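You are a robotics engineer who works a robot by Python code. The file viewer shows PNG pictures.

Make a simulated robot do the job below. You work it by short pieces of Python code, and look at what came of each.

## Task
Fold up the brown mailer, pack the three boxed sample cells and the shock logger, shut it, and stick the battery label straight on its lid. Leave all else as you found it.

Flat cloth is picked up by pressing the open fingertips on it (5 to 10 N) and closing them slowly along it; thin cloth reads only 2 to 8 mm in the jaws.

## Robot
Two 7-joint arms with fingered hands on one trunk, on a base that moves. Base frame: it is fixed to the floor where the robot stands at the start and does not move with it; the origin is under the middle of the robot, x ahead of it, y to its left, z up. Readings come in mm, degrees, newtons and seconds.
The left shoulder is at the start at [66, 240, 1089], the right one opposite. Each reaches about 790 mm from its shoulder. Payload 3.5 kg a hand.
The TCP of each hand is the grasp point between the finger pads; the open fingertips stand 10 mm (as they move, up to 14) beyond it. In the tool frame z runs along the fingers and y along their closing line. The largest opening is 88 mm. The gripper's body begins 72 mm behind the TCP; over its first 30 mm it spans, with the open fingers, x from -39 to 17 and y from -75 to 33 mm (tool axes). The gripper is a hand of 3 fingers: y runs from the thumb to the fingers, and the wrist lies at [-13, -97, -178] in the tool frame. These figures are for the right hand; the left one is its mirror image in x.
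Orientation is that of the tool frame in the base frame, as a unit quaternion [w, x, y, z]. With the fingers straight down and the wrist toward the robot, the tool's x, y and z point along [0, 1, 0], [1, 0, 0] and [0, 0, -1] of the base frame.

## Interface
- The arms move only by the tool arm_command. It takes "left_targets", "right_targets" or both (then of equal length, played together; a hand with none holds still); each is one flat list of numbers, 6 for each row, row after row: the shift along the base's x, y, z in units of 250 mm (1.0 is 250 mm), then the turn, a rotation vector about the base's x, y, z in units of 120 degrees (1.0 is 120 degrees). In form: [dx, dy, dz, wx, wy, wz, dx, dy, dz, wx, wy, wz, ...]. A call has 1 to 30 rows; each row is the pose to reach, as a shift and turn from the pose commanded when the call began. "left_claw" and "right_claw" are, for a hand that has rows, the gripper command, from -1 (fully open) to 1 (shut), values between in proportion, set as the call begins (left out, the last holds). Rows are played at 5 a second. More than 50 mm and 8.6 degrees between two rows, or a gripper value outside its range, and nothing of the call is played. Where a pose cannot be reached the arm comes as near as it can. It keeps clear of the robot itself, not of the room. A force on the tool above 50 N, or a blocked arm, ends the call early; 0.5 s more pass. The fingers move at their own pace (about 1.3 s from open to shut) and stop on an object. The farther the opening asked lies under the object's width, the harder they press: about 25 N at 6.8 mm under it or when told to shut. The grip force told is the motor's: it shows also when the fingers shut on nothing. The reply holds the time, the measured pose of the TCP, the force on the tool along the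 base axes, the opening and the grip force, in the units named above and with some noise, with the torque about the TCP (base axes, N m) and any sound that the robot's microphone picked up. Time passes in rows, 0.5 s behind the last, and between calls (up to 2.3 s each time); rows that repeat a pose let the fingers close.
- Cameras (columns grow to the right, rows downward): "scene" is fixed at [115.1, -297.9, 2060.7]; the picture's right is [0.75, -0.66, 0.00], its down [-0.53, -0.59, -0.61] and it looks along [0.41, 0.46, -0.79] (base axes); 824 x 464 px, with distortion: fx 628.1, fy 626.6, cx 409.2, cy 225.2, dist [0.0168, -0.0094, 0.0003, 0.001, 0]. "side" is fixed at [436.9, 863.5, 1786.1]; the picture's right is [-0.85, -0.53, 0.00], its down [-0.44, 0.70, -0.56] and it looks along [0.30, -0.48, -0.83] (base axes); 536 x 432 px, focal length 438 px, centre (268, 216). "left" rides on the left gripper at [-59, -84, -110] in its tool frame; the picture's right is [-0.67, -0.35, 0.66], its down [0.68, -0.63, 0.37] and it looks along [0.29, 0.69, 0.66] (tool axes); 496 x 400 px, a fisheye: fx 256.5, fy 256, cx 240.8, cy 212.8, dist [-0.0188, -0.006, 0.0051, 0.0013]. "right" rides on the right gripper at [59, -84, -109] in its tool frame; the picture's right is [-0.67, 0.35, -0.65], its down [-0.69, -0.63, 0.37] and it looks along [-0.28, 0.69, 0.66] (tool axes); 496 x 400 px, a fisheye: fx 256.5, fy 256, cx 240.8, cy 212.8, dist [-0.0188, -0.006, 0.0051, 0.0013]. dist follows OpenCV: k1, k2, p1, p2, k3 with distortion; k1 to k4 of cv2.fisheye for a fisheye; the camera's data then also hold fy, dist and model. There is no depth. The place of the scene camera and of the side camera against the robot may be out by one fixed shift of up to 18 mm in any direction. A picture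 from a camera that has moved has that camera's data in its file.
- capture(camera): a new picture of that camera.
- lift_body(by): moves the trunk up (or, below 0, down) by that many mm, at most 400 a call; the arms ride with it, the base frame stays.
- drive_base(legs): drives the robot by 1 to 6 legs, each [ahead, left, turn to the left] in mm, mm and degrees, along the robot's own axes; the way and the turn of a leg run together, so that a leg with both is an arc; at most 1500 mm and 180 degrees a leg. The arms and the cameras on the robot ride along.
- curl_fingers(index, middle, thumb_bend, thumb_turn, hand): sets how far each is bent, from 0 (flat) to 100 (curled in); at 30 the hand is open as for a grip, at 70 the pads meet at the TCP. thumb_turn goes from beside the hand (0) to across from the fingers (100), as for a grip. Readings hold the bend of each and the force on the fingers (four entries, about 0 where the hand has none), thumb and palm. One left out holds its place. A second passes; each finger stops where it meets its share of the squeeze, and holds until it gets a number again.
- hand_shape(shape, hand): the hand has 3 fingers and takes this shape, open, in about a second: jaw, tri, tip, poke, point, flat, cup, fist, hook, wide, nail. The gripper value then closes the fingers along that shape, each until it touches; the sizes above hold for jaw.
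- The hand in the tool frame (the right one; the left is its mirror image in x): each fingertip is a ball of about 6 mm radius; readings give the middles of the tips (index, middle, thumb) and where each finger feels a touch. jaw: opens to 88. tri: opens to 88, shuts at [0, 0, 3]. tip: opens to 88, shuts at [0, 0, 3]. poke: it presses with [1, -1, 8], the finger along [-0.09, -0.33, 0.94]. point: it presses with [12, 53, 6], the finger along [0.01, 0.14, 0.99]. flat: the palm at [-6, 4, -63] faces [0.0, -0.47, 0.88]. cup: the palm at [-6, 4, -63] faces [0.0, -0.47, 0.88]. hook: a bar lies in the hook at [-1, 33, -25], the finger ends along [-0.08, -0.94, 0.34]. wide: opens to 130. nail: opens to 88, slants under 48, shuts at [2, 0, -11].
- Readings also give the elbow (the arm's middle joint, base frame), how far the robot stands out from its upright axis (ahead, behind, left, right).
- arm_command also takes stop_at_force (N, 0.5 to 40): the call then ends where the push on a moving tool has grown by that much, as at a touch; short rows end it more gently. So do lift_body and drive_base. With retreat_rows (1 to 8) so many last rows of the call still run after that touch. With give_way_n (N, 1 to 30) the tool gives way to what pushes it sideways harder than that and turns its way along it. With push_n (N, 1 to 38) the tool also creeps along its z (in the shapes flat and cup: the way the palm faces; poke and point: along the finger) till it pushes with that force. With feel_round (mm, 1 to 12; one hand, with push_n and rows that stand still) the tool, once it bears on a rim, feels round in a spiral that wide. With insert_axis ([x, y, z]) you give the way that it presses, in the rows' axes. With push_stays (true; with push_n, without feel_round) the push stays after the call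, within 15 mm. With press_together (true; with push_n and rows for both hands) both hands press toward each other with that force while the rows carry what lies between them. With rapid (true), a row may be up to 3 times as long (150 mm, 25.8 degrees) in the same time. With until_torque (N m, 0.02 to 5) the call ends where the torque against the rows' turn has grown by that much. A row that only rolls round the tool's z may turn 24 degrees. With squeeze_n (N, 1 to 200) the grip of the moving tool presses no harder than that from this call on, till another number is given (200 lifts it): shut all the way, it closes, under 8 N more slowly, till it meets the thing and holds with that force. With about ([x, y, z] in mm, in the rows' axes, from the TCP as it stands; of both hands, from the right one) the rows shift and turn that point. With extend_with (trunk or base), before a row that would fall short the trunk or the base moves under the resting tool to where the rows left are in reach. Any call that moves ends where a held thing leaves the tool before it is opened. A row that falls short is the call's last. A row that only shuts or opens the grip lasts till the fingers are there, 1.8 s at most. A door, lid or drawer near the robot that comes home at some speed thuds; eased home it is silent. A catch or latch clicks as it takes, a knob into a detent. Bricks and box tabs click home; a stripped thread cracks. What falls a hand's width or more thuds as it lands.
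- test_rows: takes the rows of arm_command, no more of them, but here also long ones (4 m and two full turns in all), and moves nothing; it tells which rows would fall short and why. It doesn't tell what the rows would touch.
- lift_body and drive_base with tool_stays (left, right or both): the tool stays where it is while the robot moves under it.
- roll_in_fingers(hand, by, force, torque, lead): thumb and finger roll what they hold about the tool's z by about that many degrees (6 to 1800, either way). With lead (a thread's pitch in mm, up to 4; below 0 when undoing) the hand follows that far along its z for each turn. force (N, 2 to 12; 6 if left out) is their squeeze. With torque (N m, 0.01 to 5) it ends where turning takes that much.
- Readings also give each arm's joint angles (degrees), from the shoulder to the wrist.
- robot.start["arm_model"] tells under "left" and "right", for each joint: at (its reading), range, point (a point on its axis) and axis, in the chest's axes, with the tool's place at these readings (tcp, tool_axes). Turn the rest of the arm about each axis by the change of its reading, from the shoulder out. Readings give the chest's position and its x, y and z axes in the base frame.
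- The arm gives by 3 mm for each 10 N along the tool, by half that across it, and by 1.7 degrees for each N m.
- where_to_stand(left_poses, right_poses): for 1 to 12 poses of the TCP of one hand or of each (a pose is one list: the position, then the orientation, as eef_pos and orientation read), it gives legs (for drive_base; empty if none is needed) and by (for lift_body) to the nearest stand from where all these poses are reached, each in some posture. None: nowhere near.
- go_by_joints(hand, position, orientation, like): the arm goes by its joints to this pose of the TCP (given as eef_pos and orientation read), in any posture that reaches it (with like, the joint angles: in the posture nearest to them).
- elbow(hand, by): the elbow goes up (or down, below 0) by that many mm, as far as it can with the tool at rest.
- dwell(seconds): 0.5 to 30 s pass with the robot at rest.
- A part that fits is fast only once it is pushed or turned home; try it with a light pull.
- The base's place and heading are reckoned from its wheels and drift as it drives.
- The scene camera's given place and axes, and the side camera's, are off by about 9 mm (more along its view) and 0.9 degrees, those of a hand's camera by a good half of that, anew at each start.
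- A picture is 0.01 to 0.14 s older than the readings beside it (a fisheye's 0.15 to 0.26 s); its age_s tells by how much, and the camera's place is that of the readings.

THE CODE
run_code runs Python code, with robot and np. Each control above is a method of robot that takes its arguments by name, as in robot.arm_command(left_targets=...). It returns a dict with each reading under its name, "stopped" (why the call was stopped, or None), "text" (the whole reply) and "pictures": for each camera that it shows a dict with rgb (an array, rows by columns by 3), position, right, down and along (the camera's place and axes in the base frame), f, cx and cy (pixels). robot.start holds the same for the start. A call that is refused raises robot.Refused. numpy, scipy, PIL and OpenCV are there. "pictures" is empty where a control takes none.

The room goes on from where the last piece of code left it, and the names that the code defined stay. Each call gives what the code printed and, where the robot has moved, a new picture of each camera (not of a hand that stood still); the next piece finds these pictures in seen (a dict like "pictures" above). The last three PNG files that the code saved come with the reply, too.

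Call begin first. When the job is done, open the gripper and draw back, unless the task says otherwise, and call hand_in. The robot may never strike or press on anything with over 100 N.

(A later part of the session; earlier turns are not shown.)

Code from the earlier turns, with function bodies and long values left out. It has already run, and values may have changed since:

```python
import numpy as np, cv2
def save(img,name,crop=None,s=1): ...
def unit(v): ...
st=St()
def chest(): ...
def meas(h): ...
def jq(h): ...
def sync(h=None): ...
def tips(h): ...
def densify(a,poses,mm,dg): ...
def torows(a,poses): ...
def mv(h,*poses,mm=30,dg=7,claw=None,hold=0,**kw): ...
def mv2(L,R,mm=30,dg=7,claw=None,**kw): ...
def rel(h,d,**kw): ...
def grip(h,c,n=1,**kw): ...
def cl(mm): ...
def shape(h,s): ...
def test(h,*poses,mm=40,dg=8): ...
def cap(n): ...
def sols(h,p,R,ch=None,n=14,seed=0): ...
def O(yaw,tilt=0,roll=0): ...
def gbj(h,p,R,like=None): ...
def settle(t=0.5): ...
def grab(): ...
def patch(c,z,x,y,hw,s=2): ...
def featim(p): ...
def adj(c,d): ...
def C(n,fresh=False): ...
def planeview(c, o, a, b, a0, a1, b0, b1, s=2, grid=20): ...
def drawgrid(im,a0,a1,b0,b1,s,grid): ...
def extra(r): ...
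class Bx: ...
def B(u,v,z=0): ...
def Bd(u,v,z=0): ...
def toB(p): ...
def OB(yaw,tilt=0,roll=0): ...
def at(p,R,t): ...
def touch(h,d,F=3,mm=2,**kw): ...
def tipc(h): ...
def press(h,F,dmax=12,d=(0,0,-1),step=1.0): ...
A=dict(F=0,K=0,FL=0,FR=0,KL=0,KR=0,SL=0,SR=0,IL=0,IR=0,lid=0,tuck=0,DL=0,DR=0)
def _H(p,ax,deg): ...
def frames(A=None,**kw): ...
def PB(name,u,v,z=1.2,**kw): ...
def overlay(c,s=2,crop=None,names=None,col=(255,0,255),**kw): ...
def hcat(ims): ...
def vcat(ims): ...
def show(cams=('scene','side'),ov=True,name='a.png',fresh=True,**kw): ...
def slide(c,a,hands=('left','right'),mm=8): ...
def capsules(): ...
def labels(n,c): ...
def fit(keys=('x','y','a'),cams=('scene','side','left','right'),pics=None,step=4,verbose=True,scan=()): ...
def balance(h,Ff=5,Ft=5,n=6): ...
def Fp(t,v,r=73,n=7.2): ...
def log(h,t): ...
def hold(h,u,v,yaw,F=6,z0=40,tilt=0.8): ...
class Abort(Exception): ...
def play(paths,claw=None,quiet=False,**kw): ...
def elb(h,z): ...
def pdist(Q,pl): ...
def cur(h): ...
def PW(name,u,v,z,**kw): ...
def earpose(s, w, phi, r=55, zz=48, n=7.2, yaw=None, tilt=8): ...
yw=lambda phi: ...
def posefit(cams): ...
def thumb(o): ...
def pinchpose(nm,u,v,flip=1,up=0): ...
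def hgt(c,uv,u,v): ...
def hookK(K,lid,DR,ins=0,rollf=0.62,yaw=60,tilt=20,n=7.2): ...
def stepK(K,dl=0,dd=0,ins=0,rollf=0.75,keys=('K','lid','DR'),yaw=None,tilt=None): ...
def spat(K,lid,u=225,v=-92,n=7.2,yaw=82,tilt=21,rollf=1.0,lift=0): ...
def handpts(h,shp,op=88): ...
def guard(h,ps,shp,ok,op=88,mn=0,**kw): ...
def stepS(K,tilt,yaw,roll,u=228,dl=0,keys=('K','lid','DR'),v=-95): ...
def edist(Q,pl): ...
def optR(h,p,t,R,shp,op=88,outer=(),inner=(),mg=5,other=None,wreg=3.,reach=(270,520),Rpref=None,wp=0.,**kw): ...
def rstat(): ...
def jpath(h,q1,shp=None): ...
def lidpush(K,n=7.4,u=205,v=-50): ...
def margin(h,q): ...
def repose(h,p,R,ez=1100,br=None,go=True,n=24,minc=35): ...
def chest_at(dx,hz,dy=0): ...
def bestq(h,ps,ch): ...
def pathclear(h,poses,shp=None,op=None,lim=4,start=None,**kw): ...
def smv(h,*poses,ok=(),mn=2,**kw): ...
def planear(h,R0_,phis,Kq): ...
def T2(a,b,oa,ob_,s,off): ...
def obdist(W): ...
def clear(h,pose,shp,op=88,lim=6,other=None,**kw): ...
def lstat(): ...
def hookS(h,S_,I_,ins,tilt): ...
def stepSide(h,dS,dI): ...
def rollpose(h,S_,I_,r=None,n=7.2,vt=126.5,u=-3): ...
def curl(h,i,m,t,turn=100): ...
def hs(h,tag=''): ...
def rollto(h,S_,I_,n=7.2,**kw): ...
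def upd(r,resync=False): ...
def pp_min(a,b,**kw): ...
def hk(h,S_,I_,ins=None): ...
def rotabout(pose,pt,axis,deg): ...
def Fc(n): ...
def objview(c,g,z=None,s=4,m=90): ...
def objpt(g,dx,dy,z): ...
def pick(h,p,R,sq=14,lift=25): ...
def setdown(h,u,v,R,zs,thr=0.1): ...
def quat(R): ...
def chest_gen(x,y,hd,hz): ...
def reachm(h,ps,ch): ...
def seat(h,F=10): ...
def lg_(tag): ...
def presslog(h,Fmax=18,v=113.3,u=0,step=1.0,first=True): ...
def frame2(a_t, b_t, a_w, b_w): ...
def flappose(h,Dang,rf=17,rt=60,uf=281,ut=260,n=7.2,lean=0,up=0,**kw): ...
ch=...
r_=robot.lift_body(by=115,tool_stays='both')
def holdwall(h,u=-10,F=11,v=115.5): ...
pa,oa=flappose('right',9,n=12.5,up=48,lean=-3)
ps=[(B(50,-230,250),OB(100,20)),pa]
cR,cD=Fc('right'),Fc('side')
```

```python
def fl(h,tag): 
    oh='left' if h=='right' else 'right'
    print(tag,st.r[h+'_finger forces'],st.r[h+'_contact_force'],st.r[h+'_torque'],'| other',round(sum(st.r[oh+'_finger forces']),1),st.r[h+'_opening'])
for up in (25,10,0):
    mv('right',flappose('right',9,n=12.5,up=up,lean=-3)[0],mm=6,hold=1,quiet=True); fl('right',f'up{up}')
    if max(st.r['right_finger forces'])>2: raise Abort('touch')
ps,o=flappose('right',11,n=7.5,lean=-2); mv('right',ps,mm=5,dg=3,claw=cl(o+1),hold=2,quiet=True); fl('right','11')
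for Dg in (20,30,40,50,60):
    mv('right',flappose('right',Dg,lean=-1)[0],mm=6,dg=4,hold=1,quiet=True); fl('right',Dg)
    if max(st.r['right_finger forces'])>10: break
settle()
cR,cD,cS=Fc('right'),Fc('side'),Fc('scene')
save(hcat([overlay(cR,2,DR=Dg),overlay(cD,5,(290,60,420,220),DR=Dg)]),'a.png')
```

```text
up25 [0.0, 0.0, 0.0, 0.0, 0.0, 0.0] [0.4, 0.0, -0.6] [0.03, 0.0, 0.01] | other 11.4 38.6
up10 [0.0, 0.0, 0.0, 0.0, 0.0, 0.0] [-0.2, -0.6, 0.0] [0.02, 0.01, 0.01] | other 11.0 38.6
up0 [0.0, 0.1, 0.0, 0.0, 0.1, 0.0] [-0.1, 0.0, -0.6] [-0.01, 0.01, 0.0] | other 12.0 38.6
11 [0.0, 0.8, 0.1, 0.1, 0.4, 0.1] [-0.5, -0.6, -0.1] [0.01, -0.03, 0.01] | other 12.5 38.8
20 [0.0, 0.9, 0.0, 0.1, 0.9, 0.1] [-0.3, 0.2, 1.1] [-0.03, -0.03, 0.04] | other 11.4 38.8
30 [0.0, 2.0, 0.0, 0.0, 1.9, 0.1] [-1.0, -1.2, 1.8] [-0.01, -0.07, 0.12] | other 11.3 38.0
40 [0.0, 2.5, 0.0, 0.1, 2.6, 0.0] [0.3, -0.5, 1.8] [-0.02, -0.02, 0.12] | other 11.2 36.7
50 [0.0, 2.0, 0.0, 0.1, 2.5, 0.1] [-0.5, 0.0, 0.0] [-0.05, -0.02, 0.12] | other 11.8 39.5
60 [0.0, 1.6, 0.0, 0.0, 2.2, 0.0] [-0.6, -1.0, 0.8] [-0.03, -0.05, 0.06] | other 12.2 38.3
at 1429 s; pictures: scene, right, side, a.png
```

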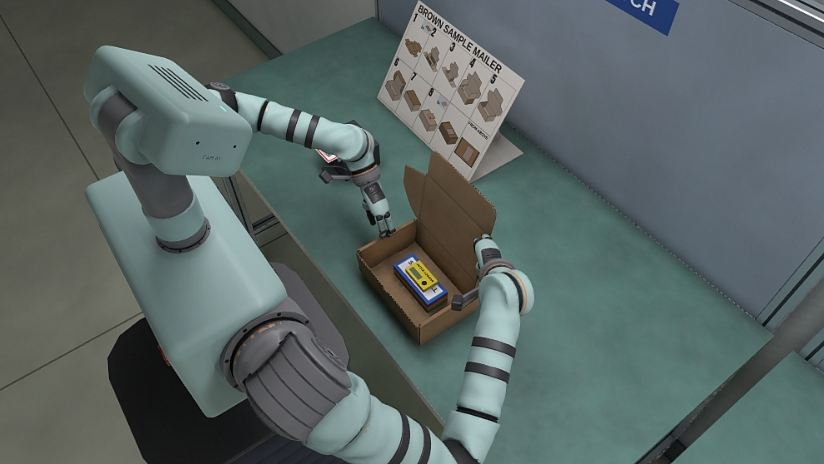

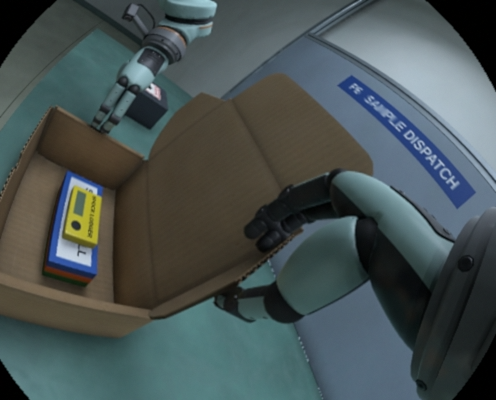

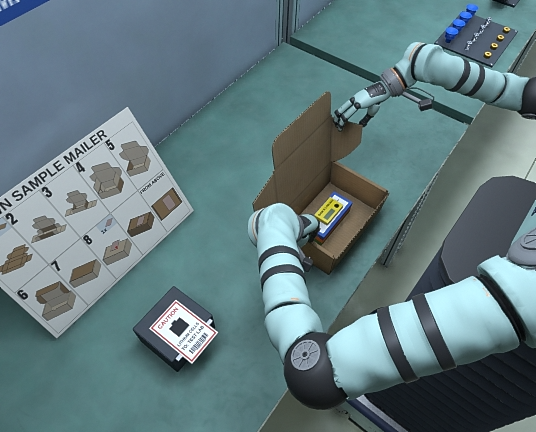

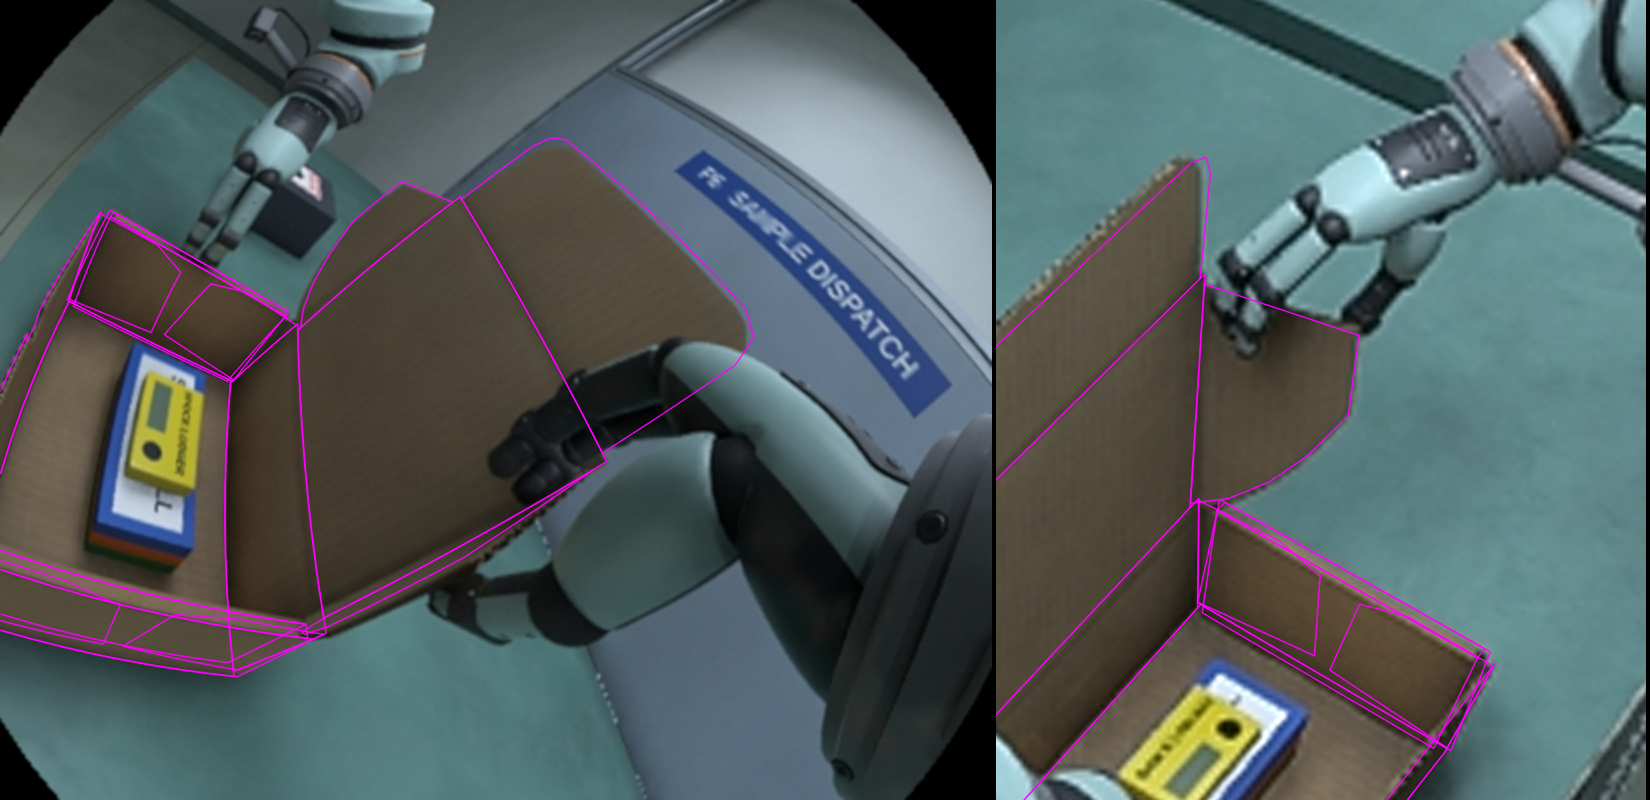

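```python
for Dg in (70,80,90,98,104):
    mv('right',flappose('right',Dg)[0],mm=6,dg=4,hold=1,quiet=True); fl('right',Dg)
    if max(st.r['right_finger forces'])>8: break
upd(robot.dwell(seconds=1.5)); fl('right','dw')
cR,cD,cS=Fc('right'),Fc('side'),Fc('scene')
save(hcat([overlay(cR,2,DR=Dg),overlay(cD,5,(290,60,420,220),DR=Dg)]),'a.png')
for Dg in (94,85,78,72,66):
    mv('right',flappose('right',Dg)[0],mm=6,dg=4,hold=2,quiet=True); fl('right',Dg)
    if st.r['right_finger forces'][4]<0.15: break
settle()
cR,cD,cS=Fc('right'),Fc('side'),Fc('scene')
save(hcat([overlay(cR,2,DR=Dg),overlay(cD,5,(290,60,420,220),DR=Dg)]),'b.png')
```

```text
70 [0.1, 0.6, 0.1, 0.1, 2.0, 0.0] [-0.7, -2.1, -0.3] [-0.03, -0.03, 0.03] | other 12.5 37.9
80 [0.0, 0.1, 0.0, 0.0, 1.8, 0.0] [0.2, -1.5, 0.3] [-0.01, 0.03, 0.07] | other 11.4 37.7
90 [0.0, 0.3, 0.0, 0.0, 1.6, 0.1] [0.1, -1.2, -0.9] [-0.03, -0.03, 0.02] | other 12.2 38.4
98 [0.1, 0.4, 0.0, 0.0, 1.3, 0.1] [-1.1, -1.2, 0.3] [-0.01, 0.01, 0.0] | other 12.0 37.6
104 [0.0, 0.5, 0.0, 0.0, 1.3, 0.0] [-0.2, -1.8, -0.4] [-0.01, 0.0, 0.03] | other 11.8 38.8
dw [0.0, 0.3, 0.1, 0.0, 1.3, 0.0] [-0.5, -0.9, 0.6] [-0.01, 0.01, 0.04] | other 11.9 39.1
94 [0.0, 0.1, 0.1, 0.0, 0.8, 0.1] [-1.0, -0.2, 0.3] [-0.02, 0.03, 0.01] | other 11.9 38.1
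85 [0.1, 0.0, 0.1, 0.0, 0.5, 0.1] [0.9, -0.6, -0.7] [0.0, -0.03, 0.0] | other 12.0 38.1
78 [0.1, 0.2, 0.0, 0.0, 0.6, 0.0] [0.0, 0.3, -0.2] [0.01, 0.01, -0.01] | other 12.5 38.2
72 [0.0, 0.5, 0.0, 0.0, 0.3, 0.0] [-0.3, 0.7, 0.8] [-0.02, -0.04, -0.03] | other 12.4 38.4
66 [0.0, 1.2, 0.0, 0.0, 0.1, 0.0] [-0.9, 1.2, -0.1] [-0.01, 0.01, 0.01] | other 11.8 39.0
at 1441 s; pictures: scene, right, side, a.png, b.png
```

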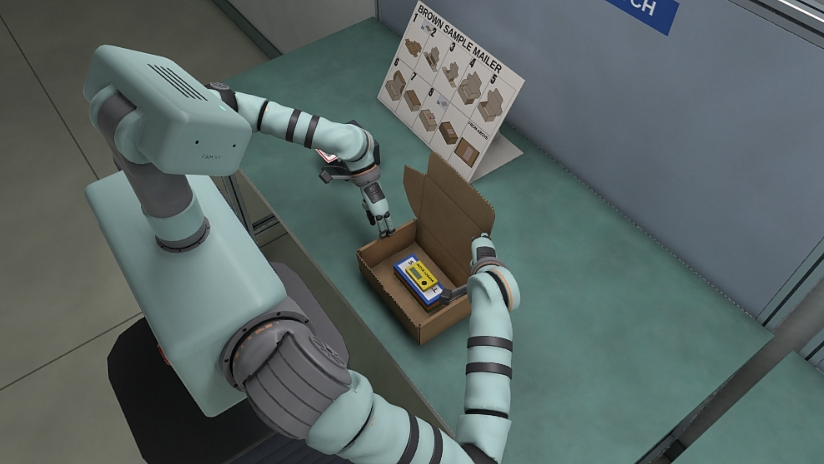

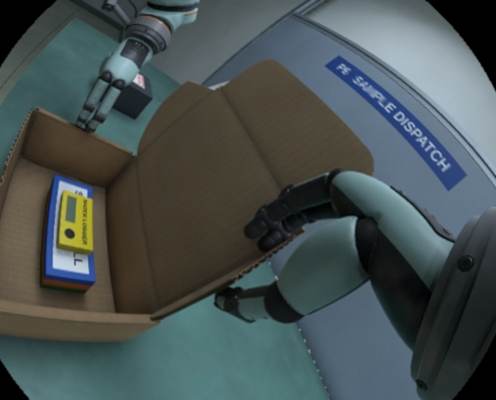

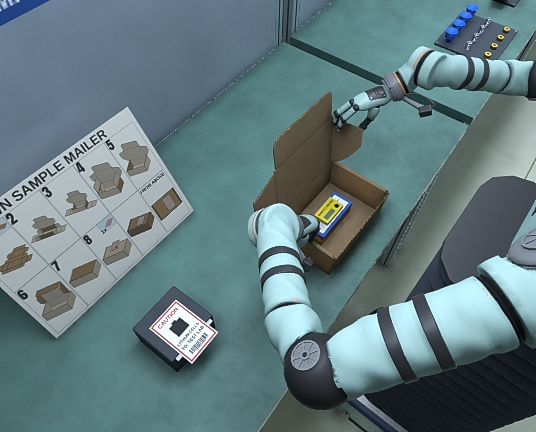

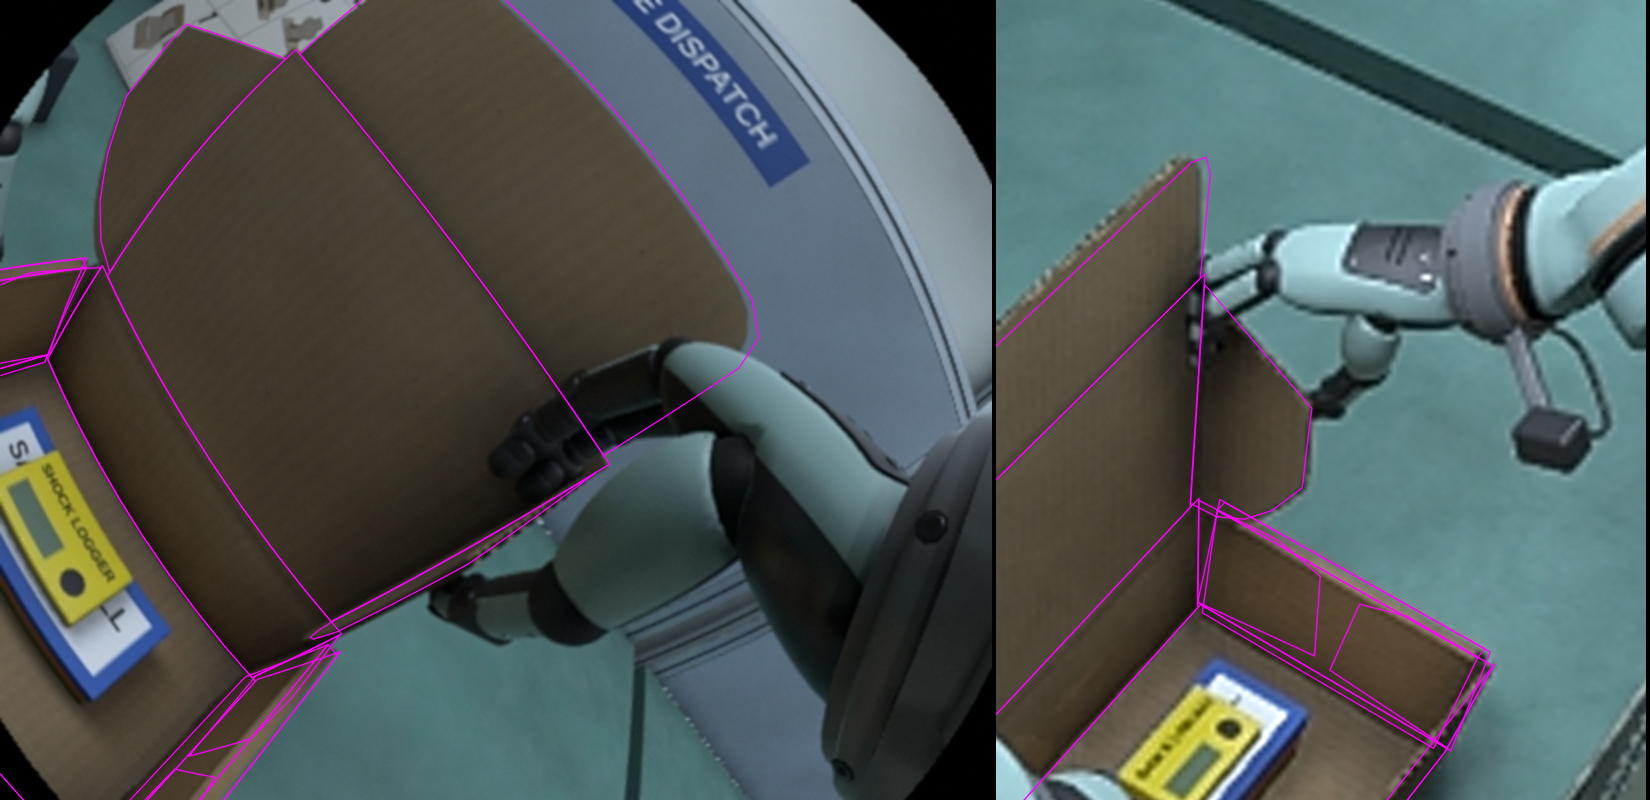

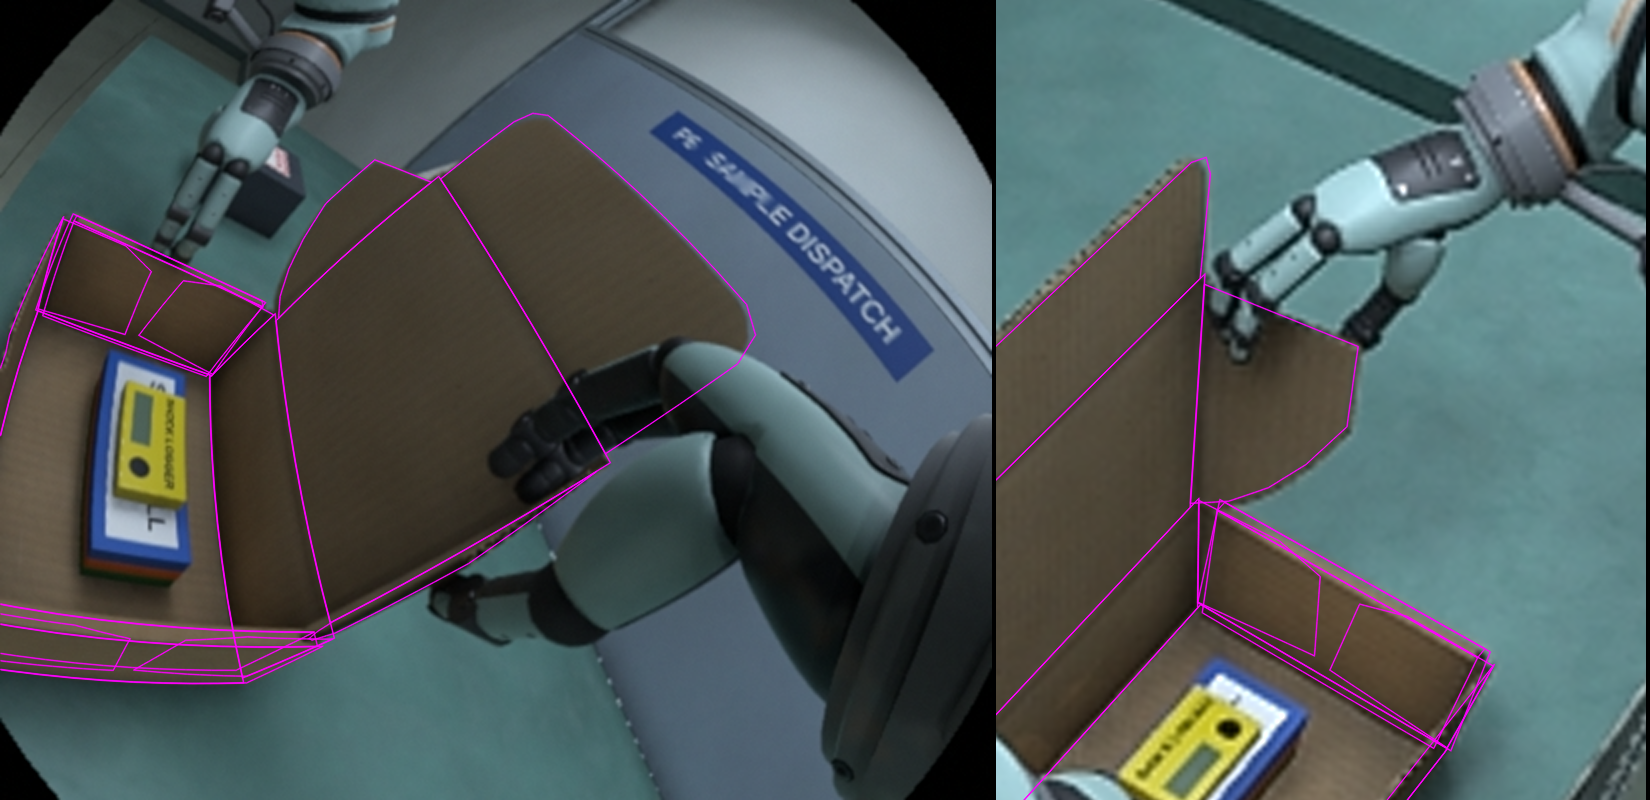

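```python
mv('right',flappose('right',69,n=11)[0],mm=5,dg=3,hold=1,quiet=True); fl('right','wide')
mv('right',flappose('right',69,n=11,up=55)[0],mm=12,quiet=True)
A['DR']=68
smv('right',(B(0,-230,240),OB(70,10)),mm=25,dg=6)
rel('left',Bd(0,0,8),mm=3,quiet=True); rel('left',Bd(0,0,40),mm=15)
smv('left',(B(-10,230,200),OB(-70,10)),mm=25,dg=6); settle()
fit(('x','y','a','K','lid','DL','DR','tuck'),step=2)
holdwall('right')
pa,oa=flappose('left',A['DL'],n=12.5,up=48,lean=-8)
ps=[(B(50,230,250),OB(-100,20)),pa]
print(test('left',*ps,flappose('left',A['DL'],n=12.5,lean=-8)[0],*[flappose('left',Dg,lean=-3)[0] for Dg in (20,50,80,104)]),oa)
```

```text
wide [0.1, 0.0, 0.1, 0.1, 0.0, 0.0] [0.1, 0.1, 1.0] [0.02, 0.02, -0.05] | other 12.3 38.4
fit {'x': 610.3, 'y': 267.6, 'a': -6.5, 'K': 81.8, 'lid': 2.8, 'DL': 3.4, 'DR': 69.5, 'tuck': 0.8}
hold right [[-15.4, -116.5, 91.3], [-1.9, -116.0, 90.6]] [9.4, 0.5, 0.1, 0.1, 0.1, 0.1] [-1.8, -0.1, 10.6]
every row is in reach
left fingertips at the last pose, as now bent (base frame): [[698.0, 340.0, 1064.0], [702.0, 353.0, 1065.0], [662.0, 360.0, 1052.0]] 40.735326616824786
at 1456 s; pictures: scene, right, left, side
```

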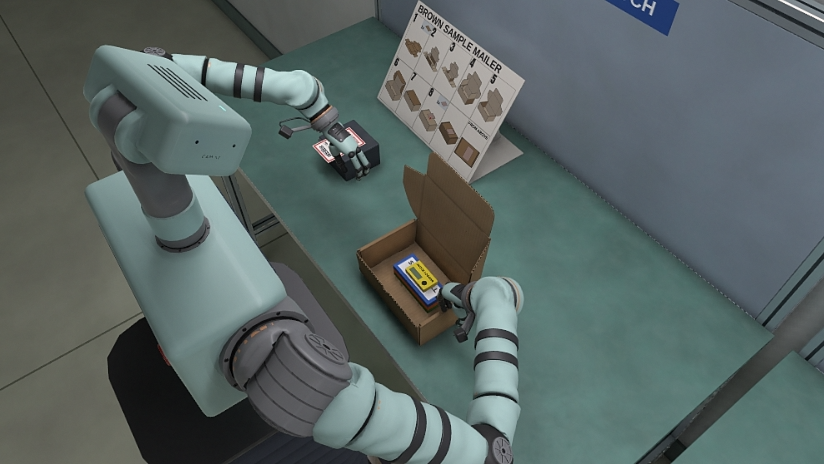

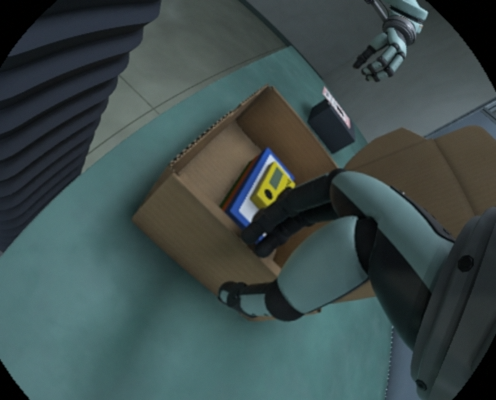

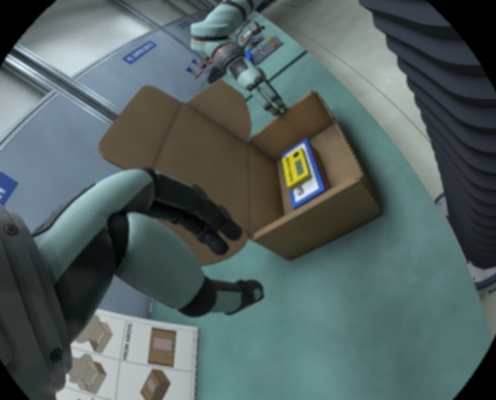

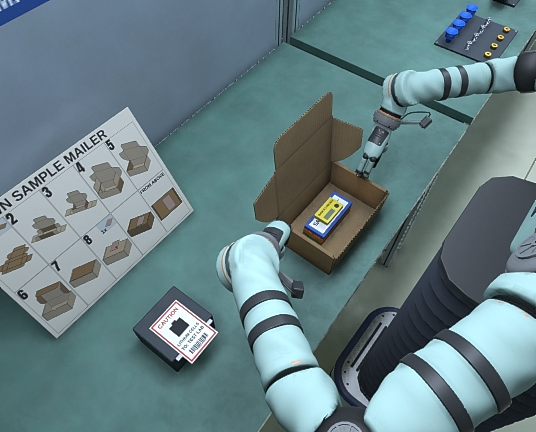

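```python
smv('left',*ps,claw=cl(oa),mm=25,dg=6,mn=4,hold=2); settle()
print(st.r['left_joint angles'],st.r['left_opening'],np.round(toB(tips('left')),1),np.round(meas('left')[0]-pa[0],1))
cL,cS=Fc('left'),Fc('scene')
save(hcat([overlay(cL,2),overlay(cS,5,(350,90,480,250))]),'a.png')
```

```text
[57.9, 32.5, -30.1, 40.1, 164.4, -140.8, -53.6] 40.6 [[ 80.3 129.9 251.9]
 [ 91.4 123.2 253.2]
 [110.7 168.5 231.5]] [ 0.8 -0.4 -0.4]
at 1460 s; pictures: scene, left, side, a.png
```

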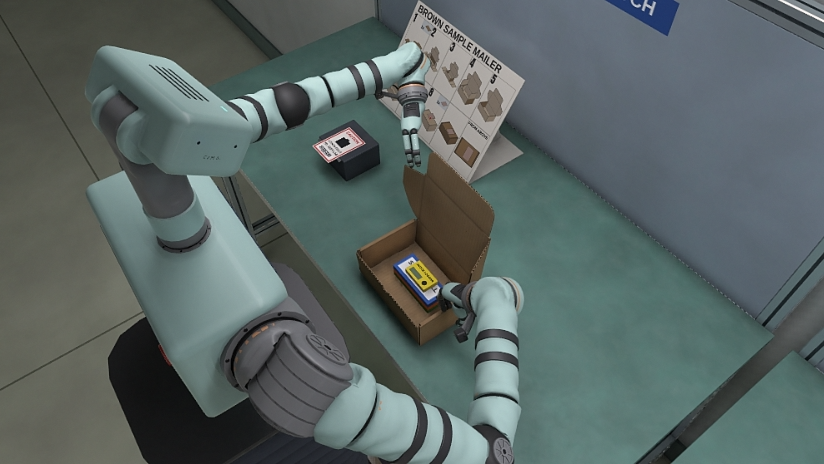

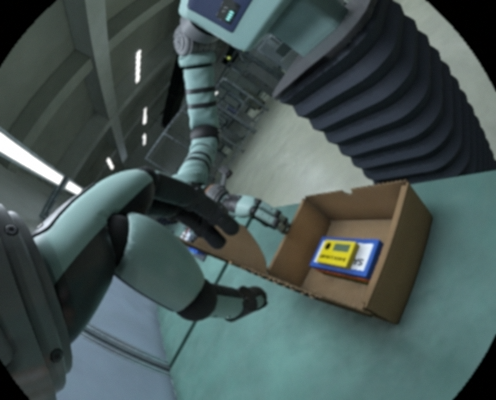

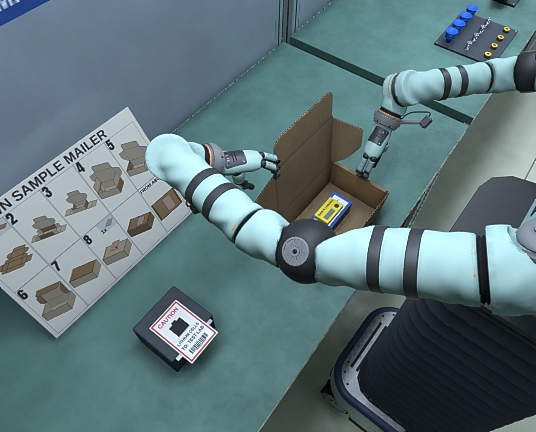

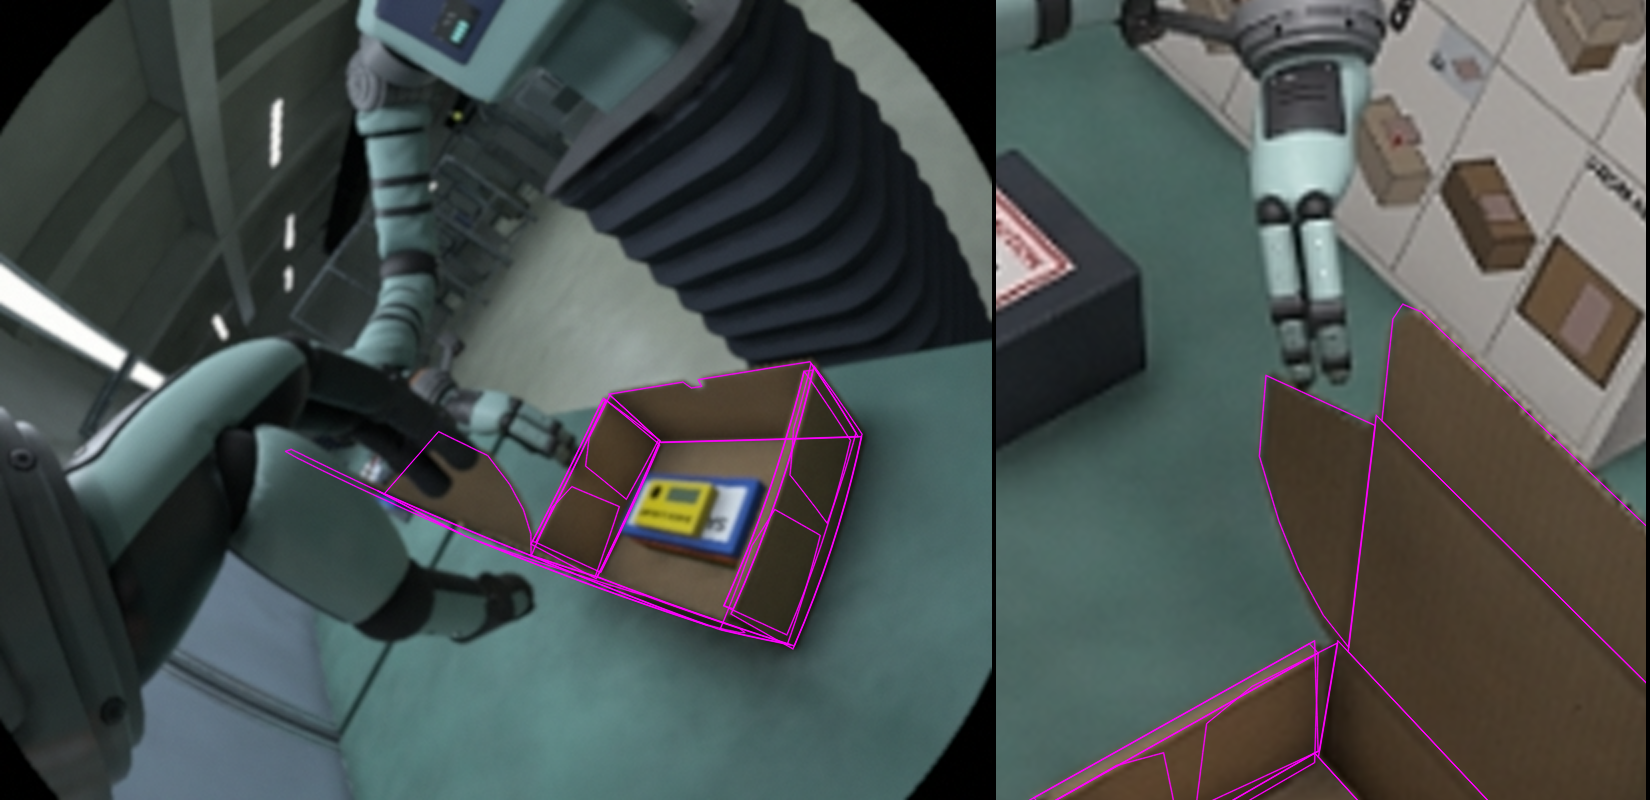

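```python
h='left'
for up in (25,10,0):
    mv(h,flappose(h,A['DL'],n=12.5,up=up,lean=-8)[0],mm=6,hold=1,quiet=True); fl(h,f'up{up}')
    if max(st.r[h+'_finger forces'])>2: raise Abort('touch')
ps,o=flappose(h,7,n=7.5,lean=-4); mv(h,ps,mm=5,dg=3,claw=cl(o+1),hold=2,quiet=True); fl(h,'7')
for Dg in (18,30,40,50,60,70,80,90,98,104):
    mv(h,flappose(h,Dg,lean=-1 if Dg<65 else 0)[0],mm=6,dg=4,hold=1,quiet=True); fl(h,Dg)
    if max(st.r[h+'_finger forces'])>8: raise Abort('force')
upd(robot.dwell(seconds=1.5)); fl(h,'dw')
cL,cS=Fc('left'),Fc('scene')
save(hcat([overlay(cL,2,DL=Dg),overlay(cS,5,(350,110,480,270),DL=Dg)]),'a.png')
for Dg in (90,78,71):
    mv(h,flappose(h,Dg)[0],mm=6,dg=4,hold=1,quiet=True); fl(h,Dg)
mv(h,flappose(h,69,n=11)[0],mm=5,dg=3,hold=1,quiet=True); fl(h,'wide')
mv(h,flappose(h,69,n=11,up=55)[0],mm=12,quiet=True)
A['DL']=69
smv(h,(B(0,230,240),OB(-70,10)),mm=25,dg=6); settle()
fit(('x','y','a','K','lid','DL','DR','tuck'),step=2)
```

```text
up25 [0.1, 0.1, 0.0, 0.0, 0.1, 0.1] [0.4, -0.4, -0.1] [0.01, 0.01, -0.02] | other 10.2 40.6
up10 [0.1, 0.1, 0.1, 0.0, 0.0, 0.0] [-0.1, 0.7, 0.6] [0.01, 0.04, 0.02] | other 10.1 40.6
up0 [0.0, 0.1, 0.0, 0.0, 0.0, 0.0] [-0.8, -0.2, -0.1] [0.03, 0.0, -0.03] | other 10.9 40.6
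7 [0.0, 0.9, 0.1, 0.1, 0.6, 0.1] [-0.7, 0.3, -1.0] [-0.01, -0.02, -0.01] | other 10.7 38.9
18 [0.0, 2.0, 0.1, 0.0, 2.1, 0.1] [0.8, 0.4, -0.2] [-0.04, -0.05, -0.09] | other 11.0 39.5
30 [0.0, 2.1, 0.1, 0.0, 2.9, 0.1] [-0.2, 2.6, 0.9] [0.06, -0.04, -0.09] | other 9.7 38.9
40 [0.0, 1.6, 0.1, 0.1, 2.3, 0.1] [0.1, 1.4, 0.6] [-0.01, -0.03, -0.05] | other 10.5 35.3
50 [0.0, 0.9, 0.0, 0.0, 2.3, 0.0] [0.2, 1.3, -1.0] [-0.01, -0.03, -0.08] | other 11.3 39.3
60 [0.0, 0.9, 0.0, 0.0, 2.1, 0.1] [-0.7, 0.5, 0.3] [0.06, 0.0, -0.08] | other 10.5 38.4
70 [0.1, 0.1, 0.1, 0.0, 1.8, 0.0] [1.3, 1.4, -0.4] [0.02, -0.01, -0.05] | other 10.6 38.2
80 [0.0, 0.0, 0.0, 0.0, 1.8, 0.1] [-0.3, 2.0, -0.9] [-0.01, 0.0, -0.04] | other 10.8 38.3
90 [0.1, 0.0, 0.0, 0.1, 1.3, 0.0] [0.9, 1.5, 0.4] [0.02, -0.01, -0.04] | other 10.9 37.7
98 [0.1, 0.7, 0.0, 0.1, 1.6, 0.1] [0.5, 2.0, -0.1] [0.01, -0.03, -0.01] | other 9.7 38.2
104 [0.0, 0.4, 0.1, 0.1, 1.6, 0.0] [-0.1, 1.0, 0.5] [-0.02, -0.02, -0.03] | other 10.1 37.1
dw [0.0, 0.2, 0.0, 0.1, 1.1, 0.0] [0.5, 1.2, 0.1] [-0.04, -0.04, 0.0] | other 11.1 38.7
90 [0.0, 0.0, 0.1, 0.1, 0.8, 0.0] [-0.3, 0.6, -0.1] [0.01, -0.02, -0.03] | other 10.0 37.9
78 [0.0, 0.1, 0.0, 0.0, 0.2, 0.0] [-0.4, 0.5, 0.4] [0.03, -0.03, 0.0] | other 10.2 38.6
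71 [0.0, 0.1, 0.0, 0.0, 0.0, 0.0] [0.5, 0.6, 0.6] [0.03, -0.02, 0.0] | other 11.2 38.3
wide [0.0, 0.0, 0.0, 0.0, 0.1, 0.1] [0.1, 0.9, 0.3] [0.0, 0.03, 0.01] | other 10.4 38.3
fit {'x': 609.3, 'y': 267.1, 'a': -6.4, 'K': 81.8, 'lid': 2.8, 'DL': 73.1, 'DR': 68.8, 'tuck': -0.8}
at 1487 s; pictures: scene, left, side, a.png
```

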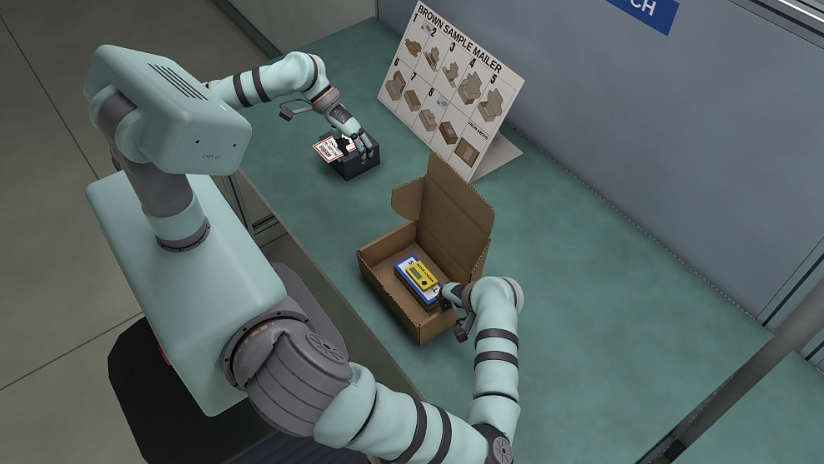

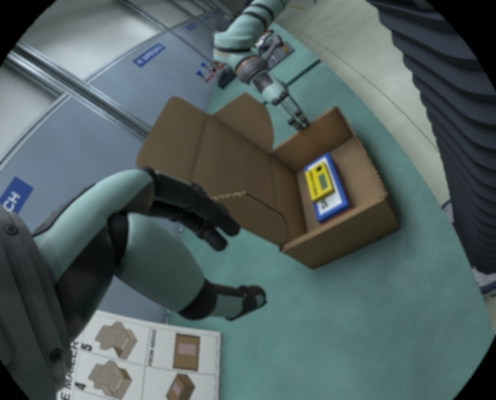

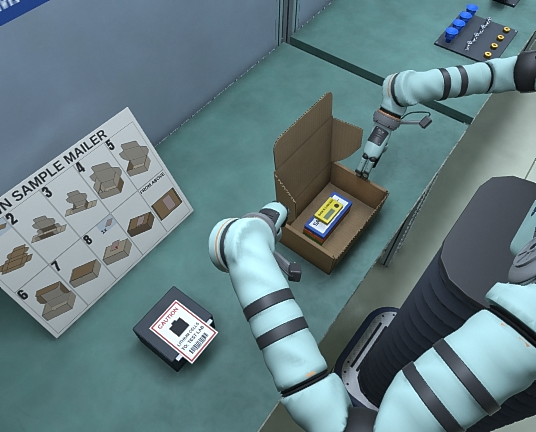

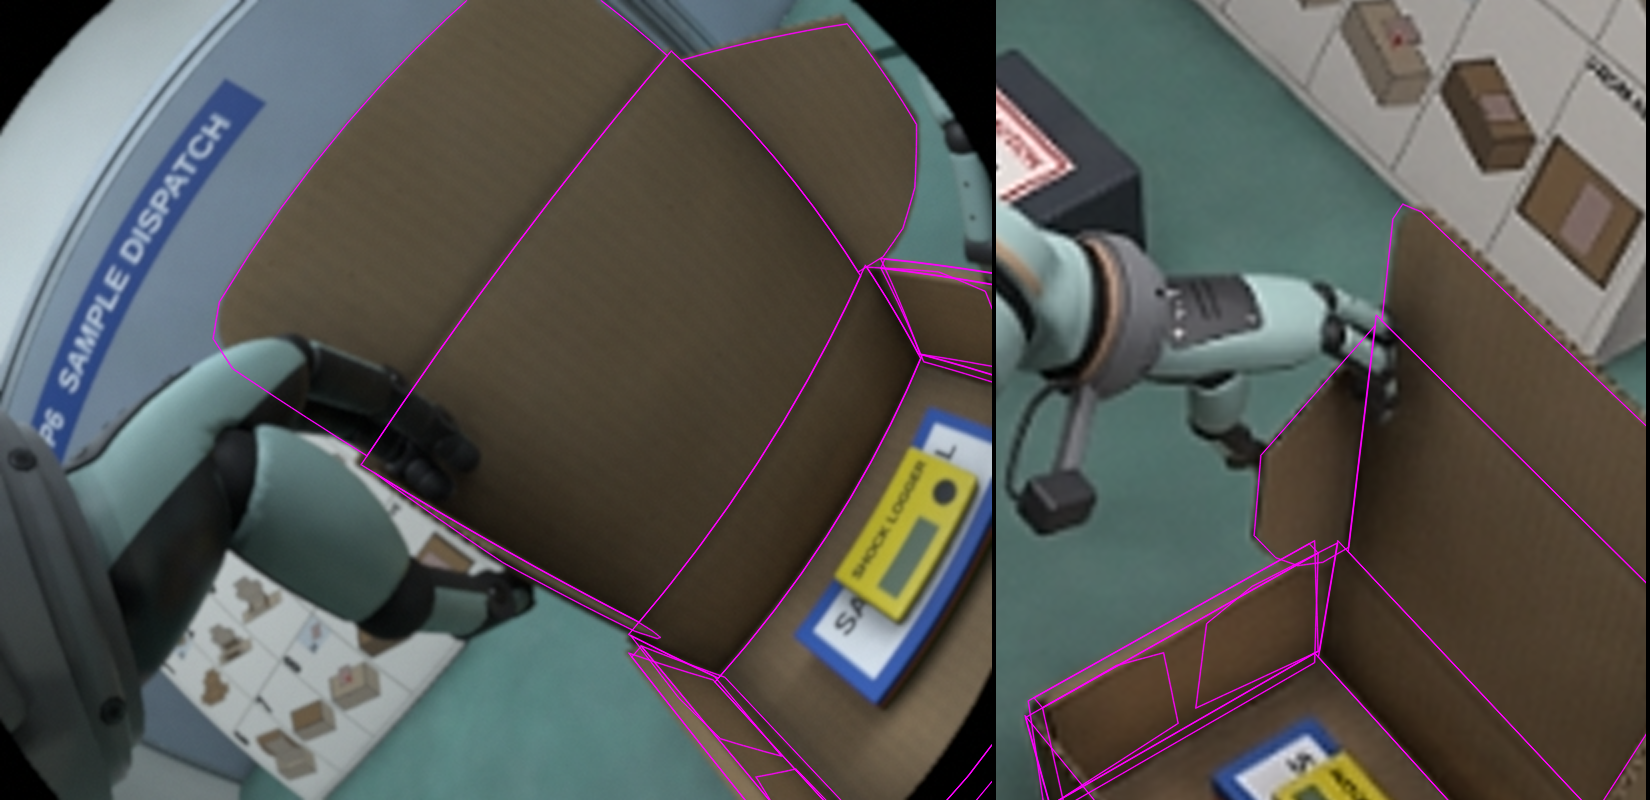

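```python
def tuckpose(h,T,r=57,v=20,lead=0,lean=35,back=0,**kw):
    s=1 if h=='left' else -1; kw=dict(kw); kw['tuck']=T
    P=B(*PB('tuck',307+r,s*v,1.2,**kw))
    k2=dict(kw); k2['tuck']=T+lead
    er=unit(B(*PB('tuck',380,0,1.2,**k2))-B(*PB('tuck',320,0,1.2,**k2))); en=unit(B(*PB('tuck',350,0,11.2,**k2))-B(*PB('tuck',350,0,1.2,**k2)))
    y=-en; z=-er*np.cos(np.radians(lean))-s*Bd(0,1,0)*np.sin(np.radians(lean)); R=np.c_[np.cross(y,z),y,z]
    return (P-R@np.array([0,-1.5,3])-back*z,R)
ch=chest()
for lean in (20,35,50):
    print('lean',lean)
    for T,ld in ((0,0),(30,10),(60,0),(80,-10),(100,-20)):
        ps=tuckpose('left',T,lead=ld,lean=lean)
        w=ps[0]+ps[1]@np.array([13,-97,-178])
        print(T,np.round(toB(ps[0])),np.round(w),bestq('left',ps,ch),clear('left',ps,'jaw',2,lim=6,other=cur('right'),tuck=T))
    print(test('left',(B(60,120,340),OB(-20,0,0)),tuckpose('left',0,lean=lean,back=40),tuckpose('left',0,lean=lean),*[tuckpose('left',T,lead=ld,lean=lean) for T,ld in ((30,10),(60,0),(80,-10),(100,-20))]))
```

```text
lean 20
0 [109.  21. 290.] [ 647.  358. 1322.] (41, 4) {'index2-tuck': 1.4, 'middle2-tuck': 1.4, 'thumb1-tuck': 3.6, 'thumb2-tuck': -1.6}
30 [ 78.  21. 286.] [ 526.  371. 1226.] (20, 4) {'index2-tuck': 1.0, 'middle2-tuck': 1.8, 'thumb2-tuck': -1.5}
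60 [ 54.  21. 267.] [ 486.  376. 1143.] (23, 4) {'index2-tuck': 1.4, 'middle2-tuck': 1.4, 'thumb1-tuck': 3.6, 'thumb2-tuck': -1.6}
80 [ 45.  21. 248.] [ 477.  377. 1092.] (20, 2) {'index2-tuck': 1.6, 'middle2-tuck': 0.7, 'thumb1-tuck': 0.7, 'thumb2-tuck': -1.8}
100 [ 43.  21. 228.] [ 481.  376. 1039.] (25, 2) {'index2-tuck': 1.5, 'middle2-tuck': -0.2, 'thumb1-tuck': -2.4, 'thumb2-tuck': -2.3}
every row is in reach
left fingertips at the last pose, as now bent (base frame): [[661.0, 275.0, 1112.0], [668.0, 288.0, 1111.0], [649.0, 282.0, 1063.0]]
lean 35
0 [109.  22. 290.] [ 650.  398. 1298.] (40, 4) {'index2-tuck': 1.4, 'middle2-tuck': 1.4, 'thumb1-tuck': 3.6, 'thumb2-tuck': -1.6}
30 [ 78.  22. 285.] [ 544.  410. 1205.] (23, 4) {'index2-tuck': 0.8, 'middle2-tuck': 2.2, 'thumb1-tuck': 5.9, 'thumb2-tuck': -1.5}
60 [ 54.  22. 266.] [ 510.  414. 1129.] (27, 4) {'index2-tuck': 1.4, 'middle2-tuck': 1.4, 'thumb1-tuck': 3.6, 'thumb2-tuck': -1.6}
80 [ 45.  22. 248.] [ 504.  414. 1081.] (33, 4) {'index2-tuck': 1.8, 'middle2-tuck': 0.4, 'thumb1-tuck': 1.0, 'thumb2-tuck': -1.8}
100 [ 43.  22. 228.] [ 509.  414. 1033.] (43, 4) {'index2-tuck': 1.9, 'middle2-tuck': -0.9, 'thumb1-tuck': -2.0, 'thumb2-tuck': -2.2}
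every row is in reach
left fingertips at the last pose, as now bent (base frame): [[660.0, 276.0, 1113.0], [670.0, 286.0, 1110.0], [649.0, 282.0, 1063.0]]
lean 50
0 [109.  22. 289.] [ 650.  431. 1263.] (40, 4) {'index2-tuck': 1.4, 'middle2-tuck': 1.4, 'thumb1-tuck': 3.6, 'thumb2-tuck': -1.6}
30 [ 78.  22. 285.] [ 567.  440. 1177.] (29, 4) {'index2-tuck': 0.6, 'middle2-tuck': 2.5, 'thumb1-tuck': 5.5, 'thumb2-tuck': -1.6}
60 [ 55.  22. 266.] [ 542.  443. 1109.] (33, 4) {'index2-tuck': 1.4, 'middle2-tuck': 1.4, 'thumb1-tuck': 3.6, 'thumb2-tuck': -1.6}
80 [ 46.  22. 248.] [ 538.  443. 1066.] (39, 4) {'index2-tuck': 1.9, 'middle2-tuck': 0.1, 'thumb1-tuck': 1.4, 'thumb2-tuck': -1.8}
100 [ 43.  22. 228.] [ 545.  442. 1023.] (22, 2) {'index2-tuck': 2.2, 'middle2-tuck': -1.5, 'thumb1-tuck': -1.1, 'thumb2-tuck': -2.2}
every row is in reach
left fingertips at the last pose, as now bent (base frame): [[659.0, 277.0, 1113.0], [671.0, 284.0, 1110.0], [649.0, 282.0, 1063.0]]
at 1487 s; pictures: scene, side
```

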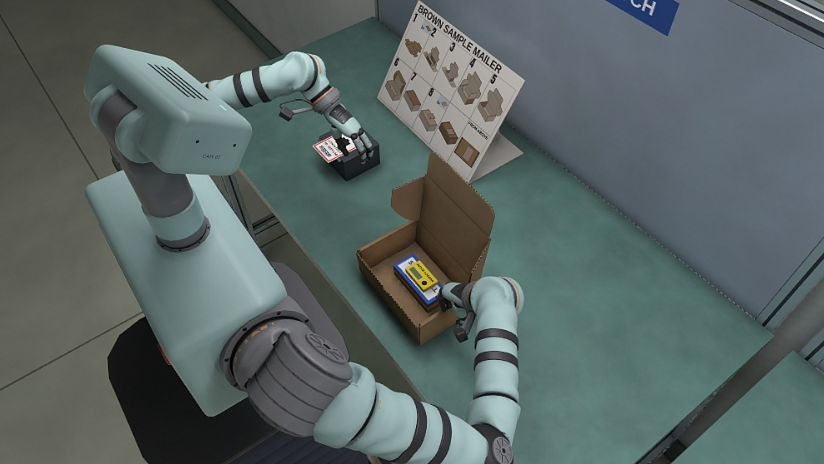

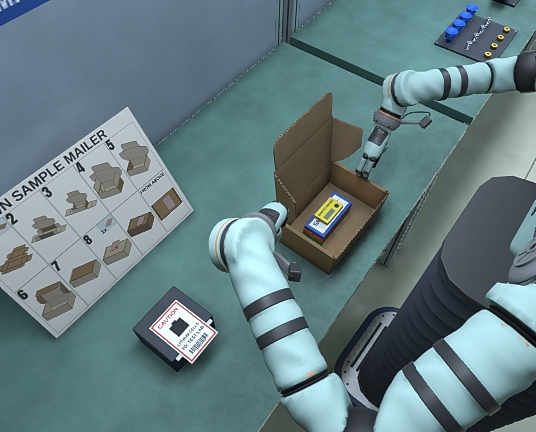

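```python
h='left'
smv(h,(B(60,140,340),OB(-20,0,0)),tuckpose(h,0,back=45),claw=cl(26),mm=25,dg=6,mn=4,hold=1)
mv(h,tuckpose(h,0),mm=8,hold=1,quiet=True); fl(h,'on')
grip(h,1,6,squeeze_n=18); fl(h,'pinch'); print(np.round(toB(tips(h)),1).tolist())
for T,ld,L in ((5,5,5),(10,10,7),(18,12,7),(26,12,7),(34,10,6),(42,8,5)):
    mv(h,tuckpose(h,T,lead=ld,lid=L),mm=5,dg=4,hold=1,quiet=True); fl(h,T)
    if np.linalg.norm(st.r[h+'_contact_force'])>16: break
settle()
cR,cD,cS=Fc('right'),Fc('side'),Fc('scene')
save(hcat([overlay(cR,2,tuck=T,lid=L),overlay(cS,5,(380,110,520,270),tuck=T,lid=L)]),'a.png'); print(st.r['left_elbow'])
```

```text
on [0.0, 0.1, 0.0, 0.0, 0.0, 0.1] [1.6, 0.7, -0.4] [-0.03, -0.03, 0.01] | other 9.9 24.3
pinch [12.9, 4.5, 0.0, 0.0, 17.4, 0.0] [-0.7, -1.2, 0.4] [0.0, 0.0, 0.03] | other 10.7 0.2
[[111.1, 14.0, 288.7], [110.3, 27.2, 282.4], [101.1, 19.9, 288.0]]
5 [13.6, 3.6, 0.0, 0.0, 17.4, 0.0] [0.3, 2.2, -1.9] [0.02, 0.03, 0.04] | other 9.7 0.2
10 [14.8, 3.2, 0.1, 0.0, 18.4, 0.0] [-0.4, 1.8, 0.1] [0.04, 0.1, 0.04] | other 10.0 0.2
18 [15.5, 3.4, 0.0, 0.1, 18.7, 0.0] [-1.0, 2.1, 3.3] [0.01, 0.19, -0.04] | other 10.3 0.2
26 [17.9, 2.8, 0.0, 0.0, 20.5, 0.0] [-1.3, 2.2, 4.2] [-0.01, 0.23, -0.05] | other 10.4 0.2
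34 [18.8, 3.2, 0.0, 0.0, 20.9, 0.0] [-1.3, 1.3, 7.6] [0.05, 0.19, -0.02] | other 9.5 0.2
42 [18.2, 3.8, 0.0, 0.0, 19.9, 0.0] [-1.2, 0.9, 6.2] [-0.02, 0.17, -0.02] | other 9.0 0.2
[346.0, 631.0, 1093.4]
at 1501 s; pictures: scene, left, side, a.png
```

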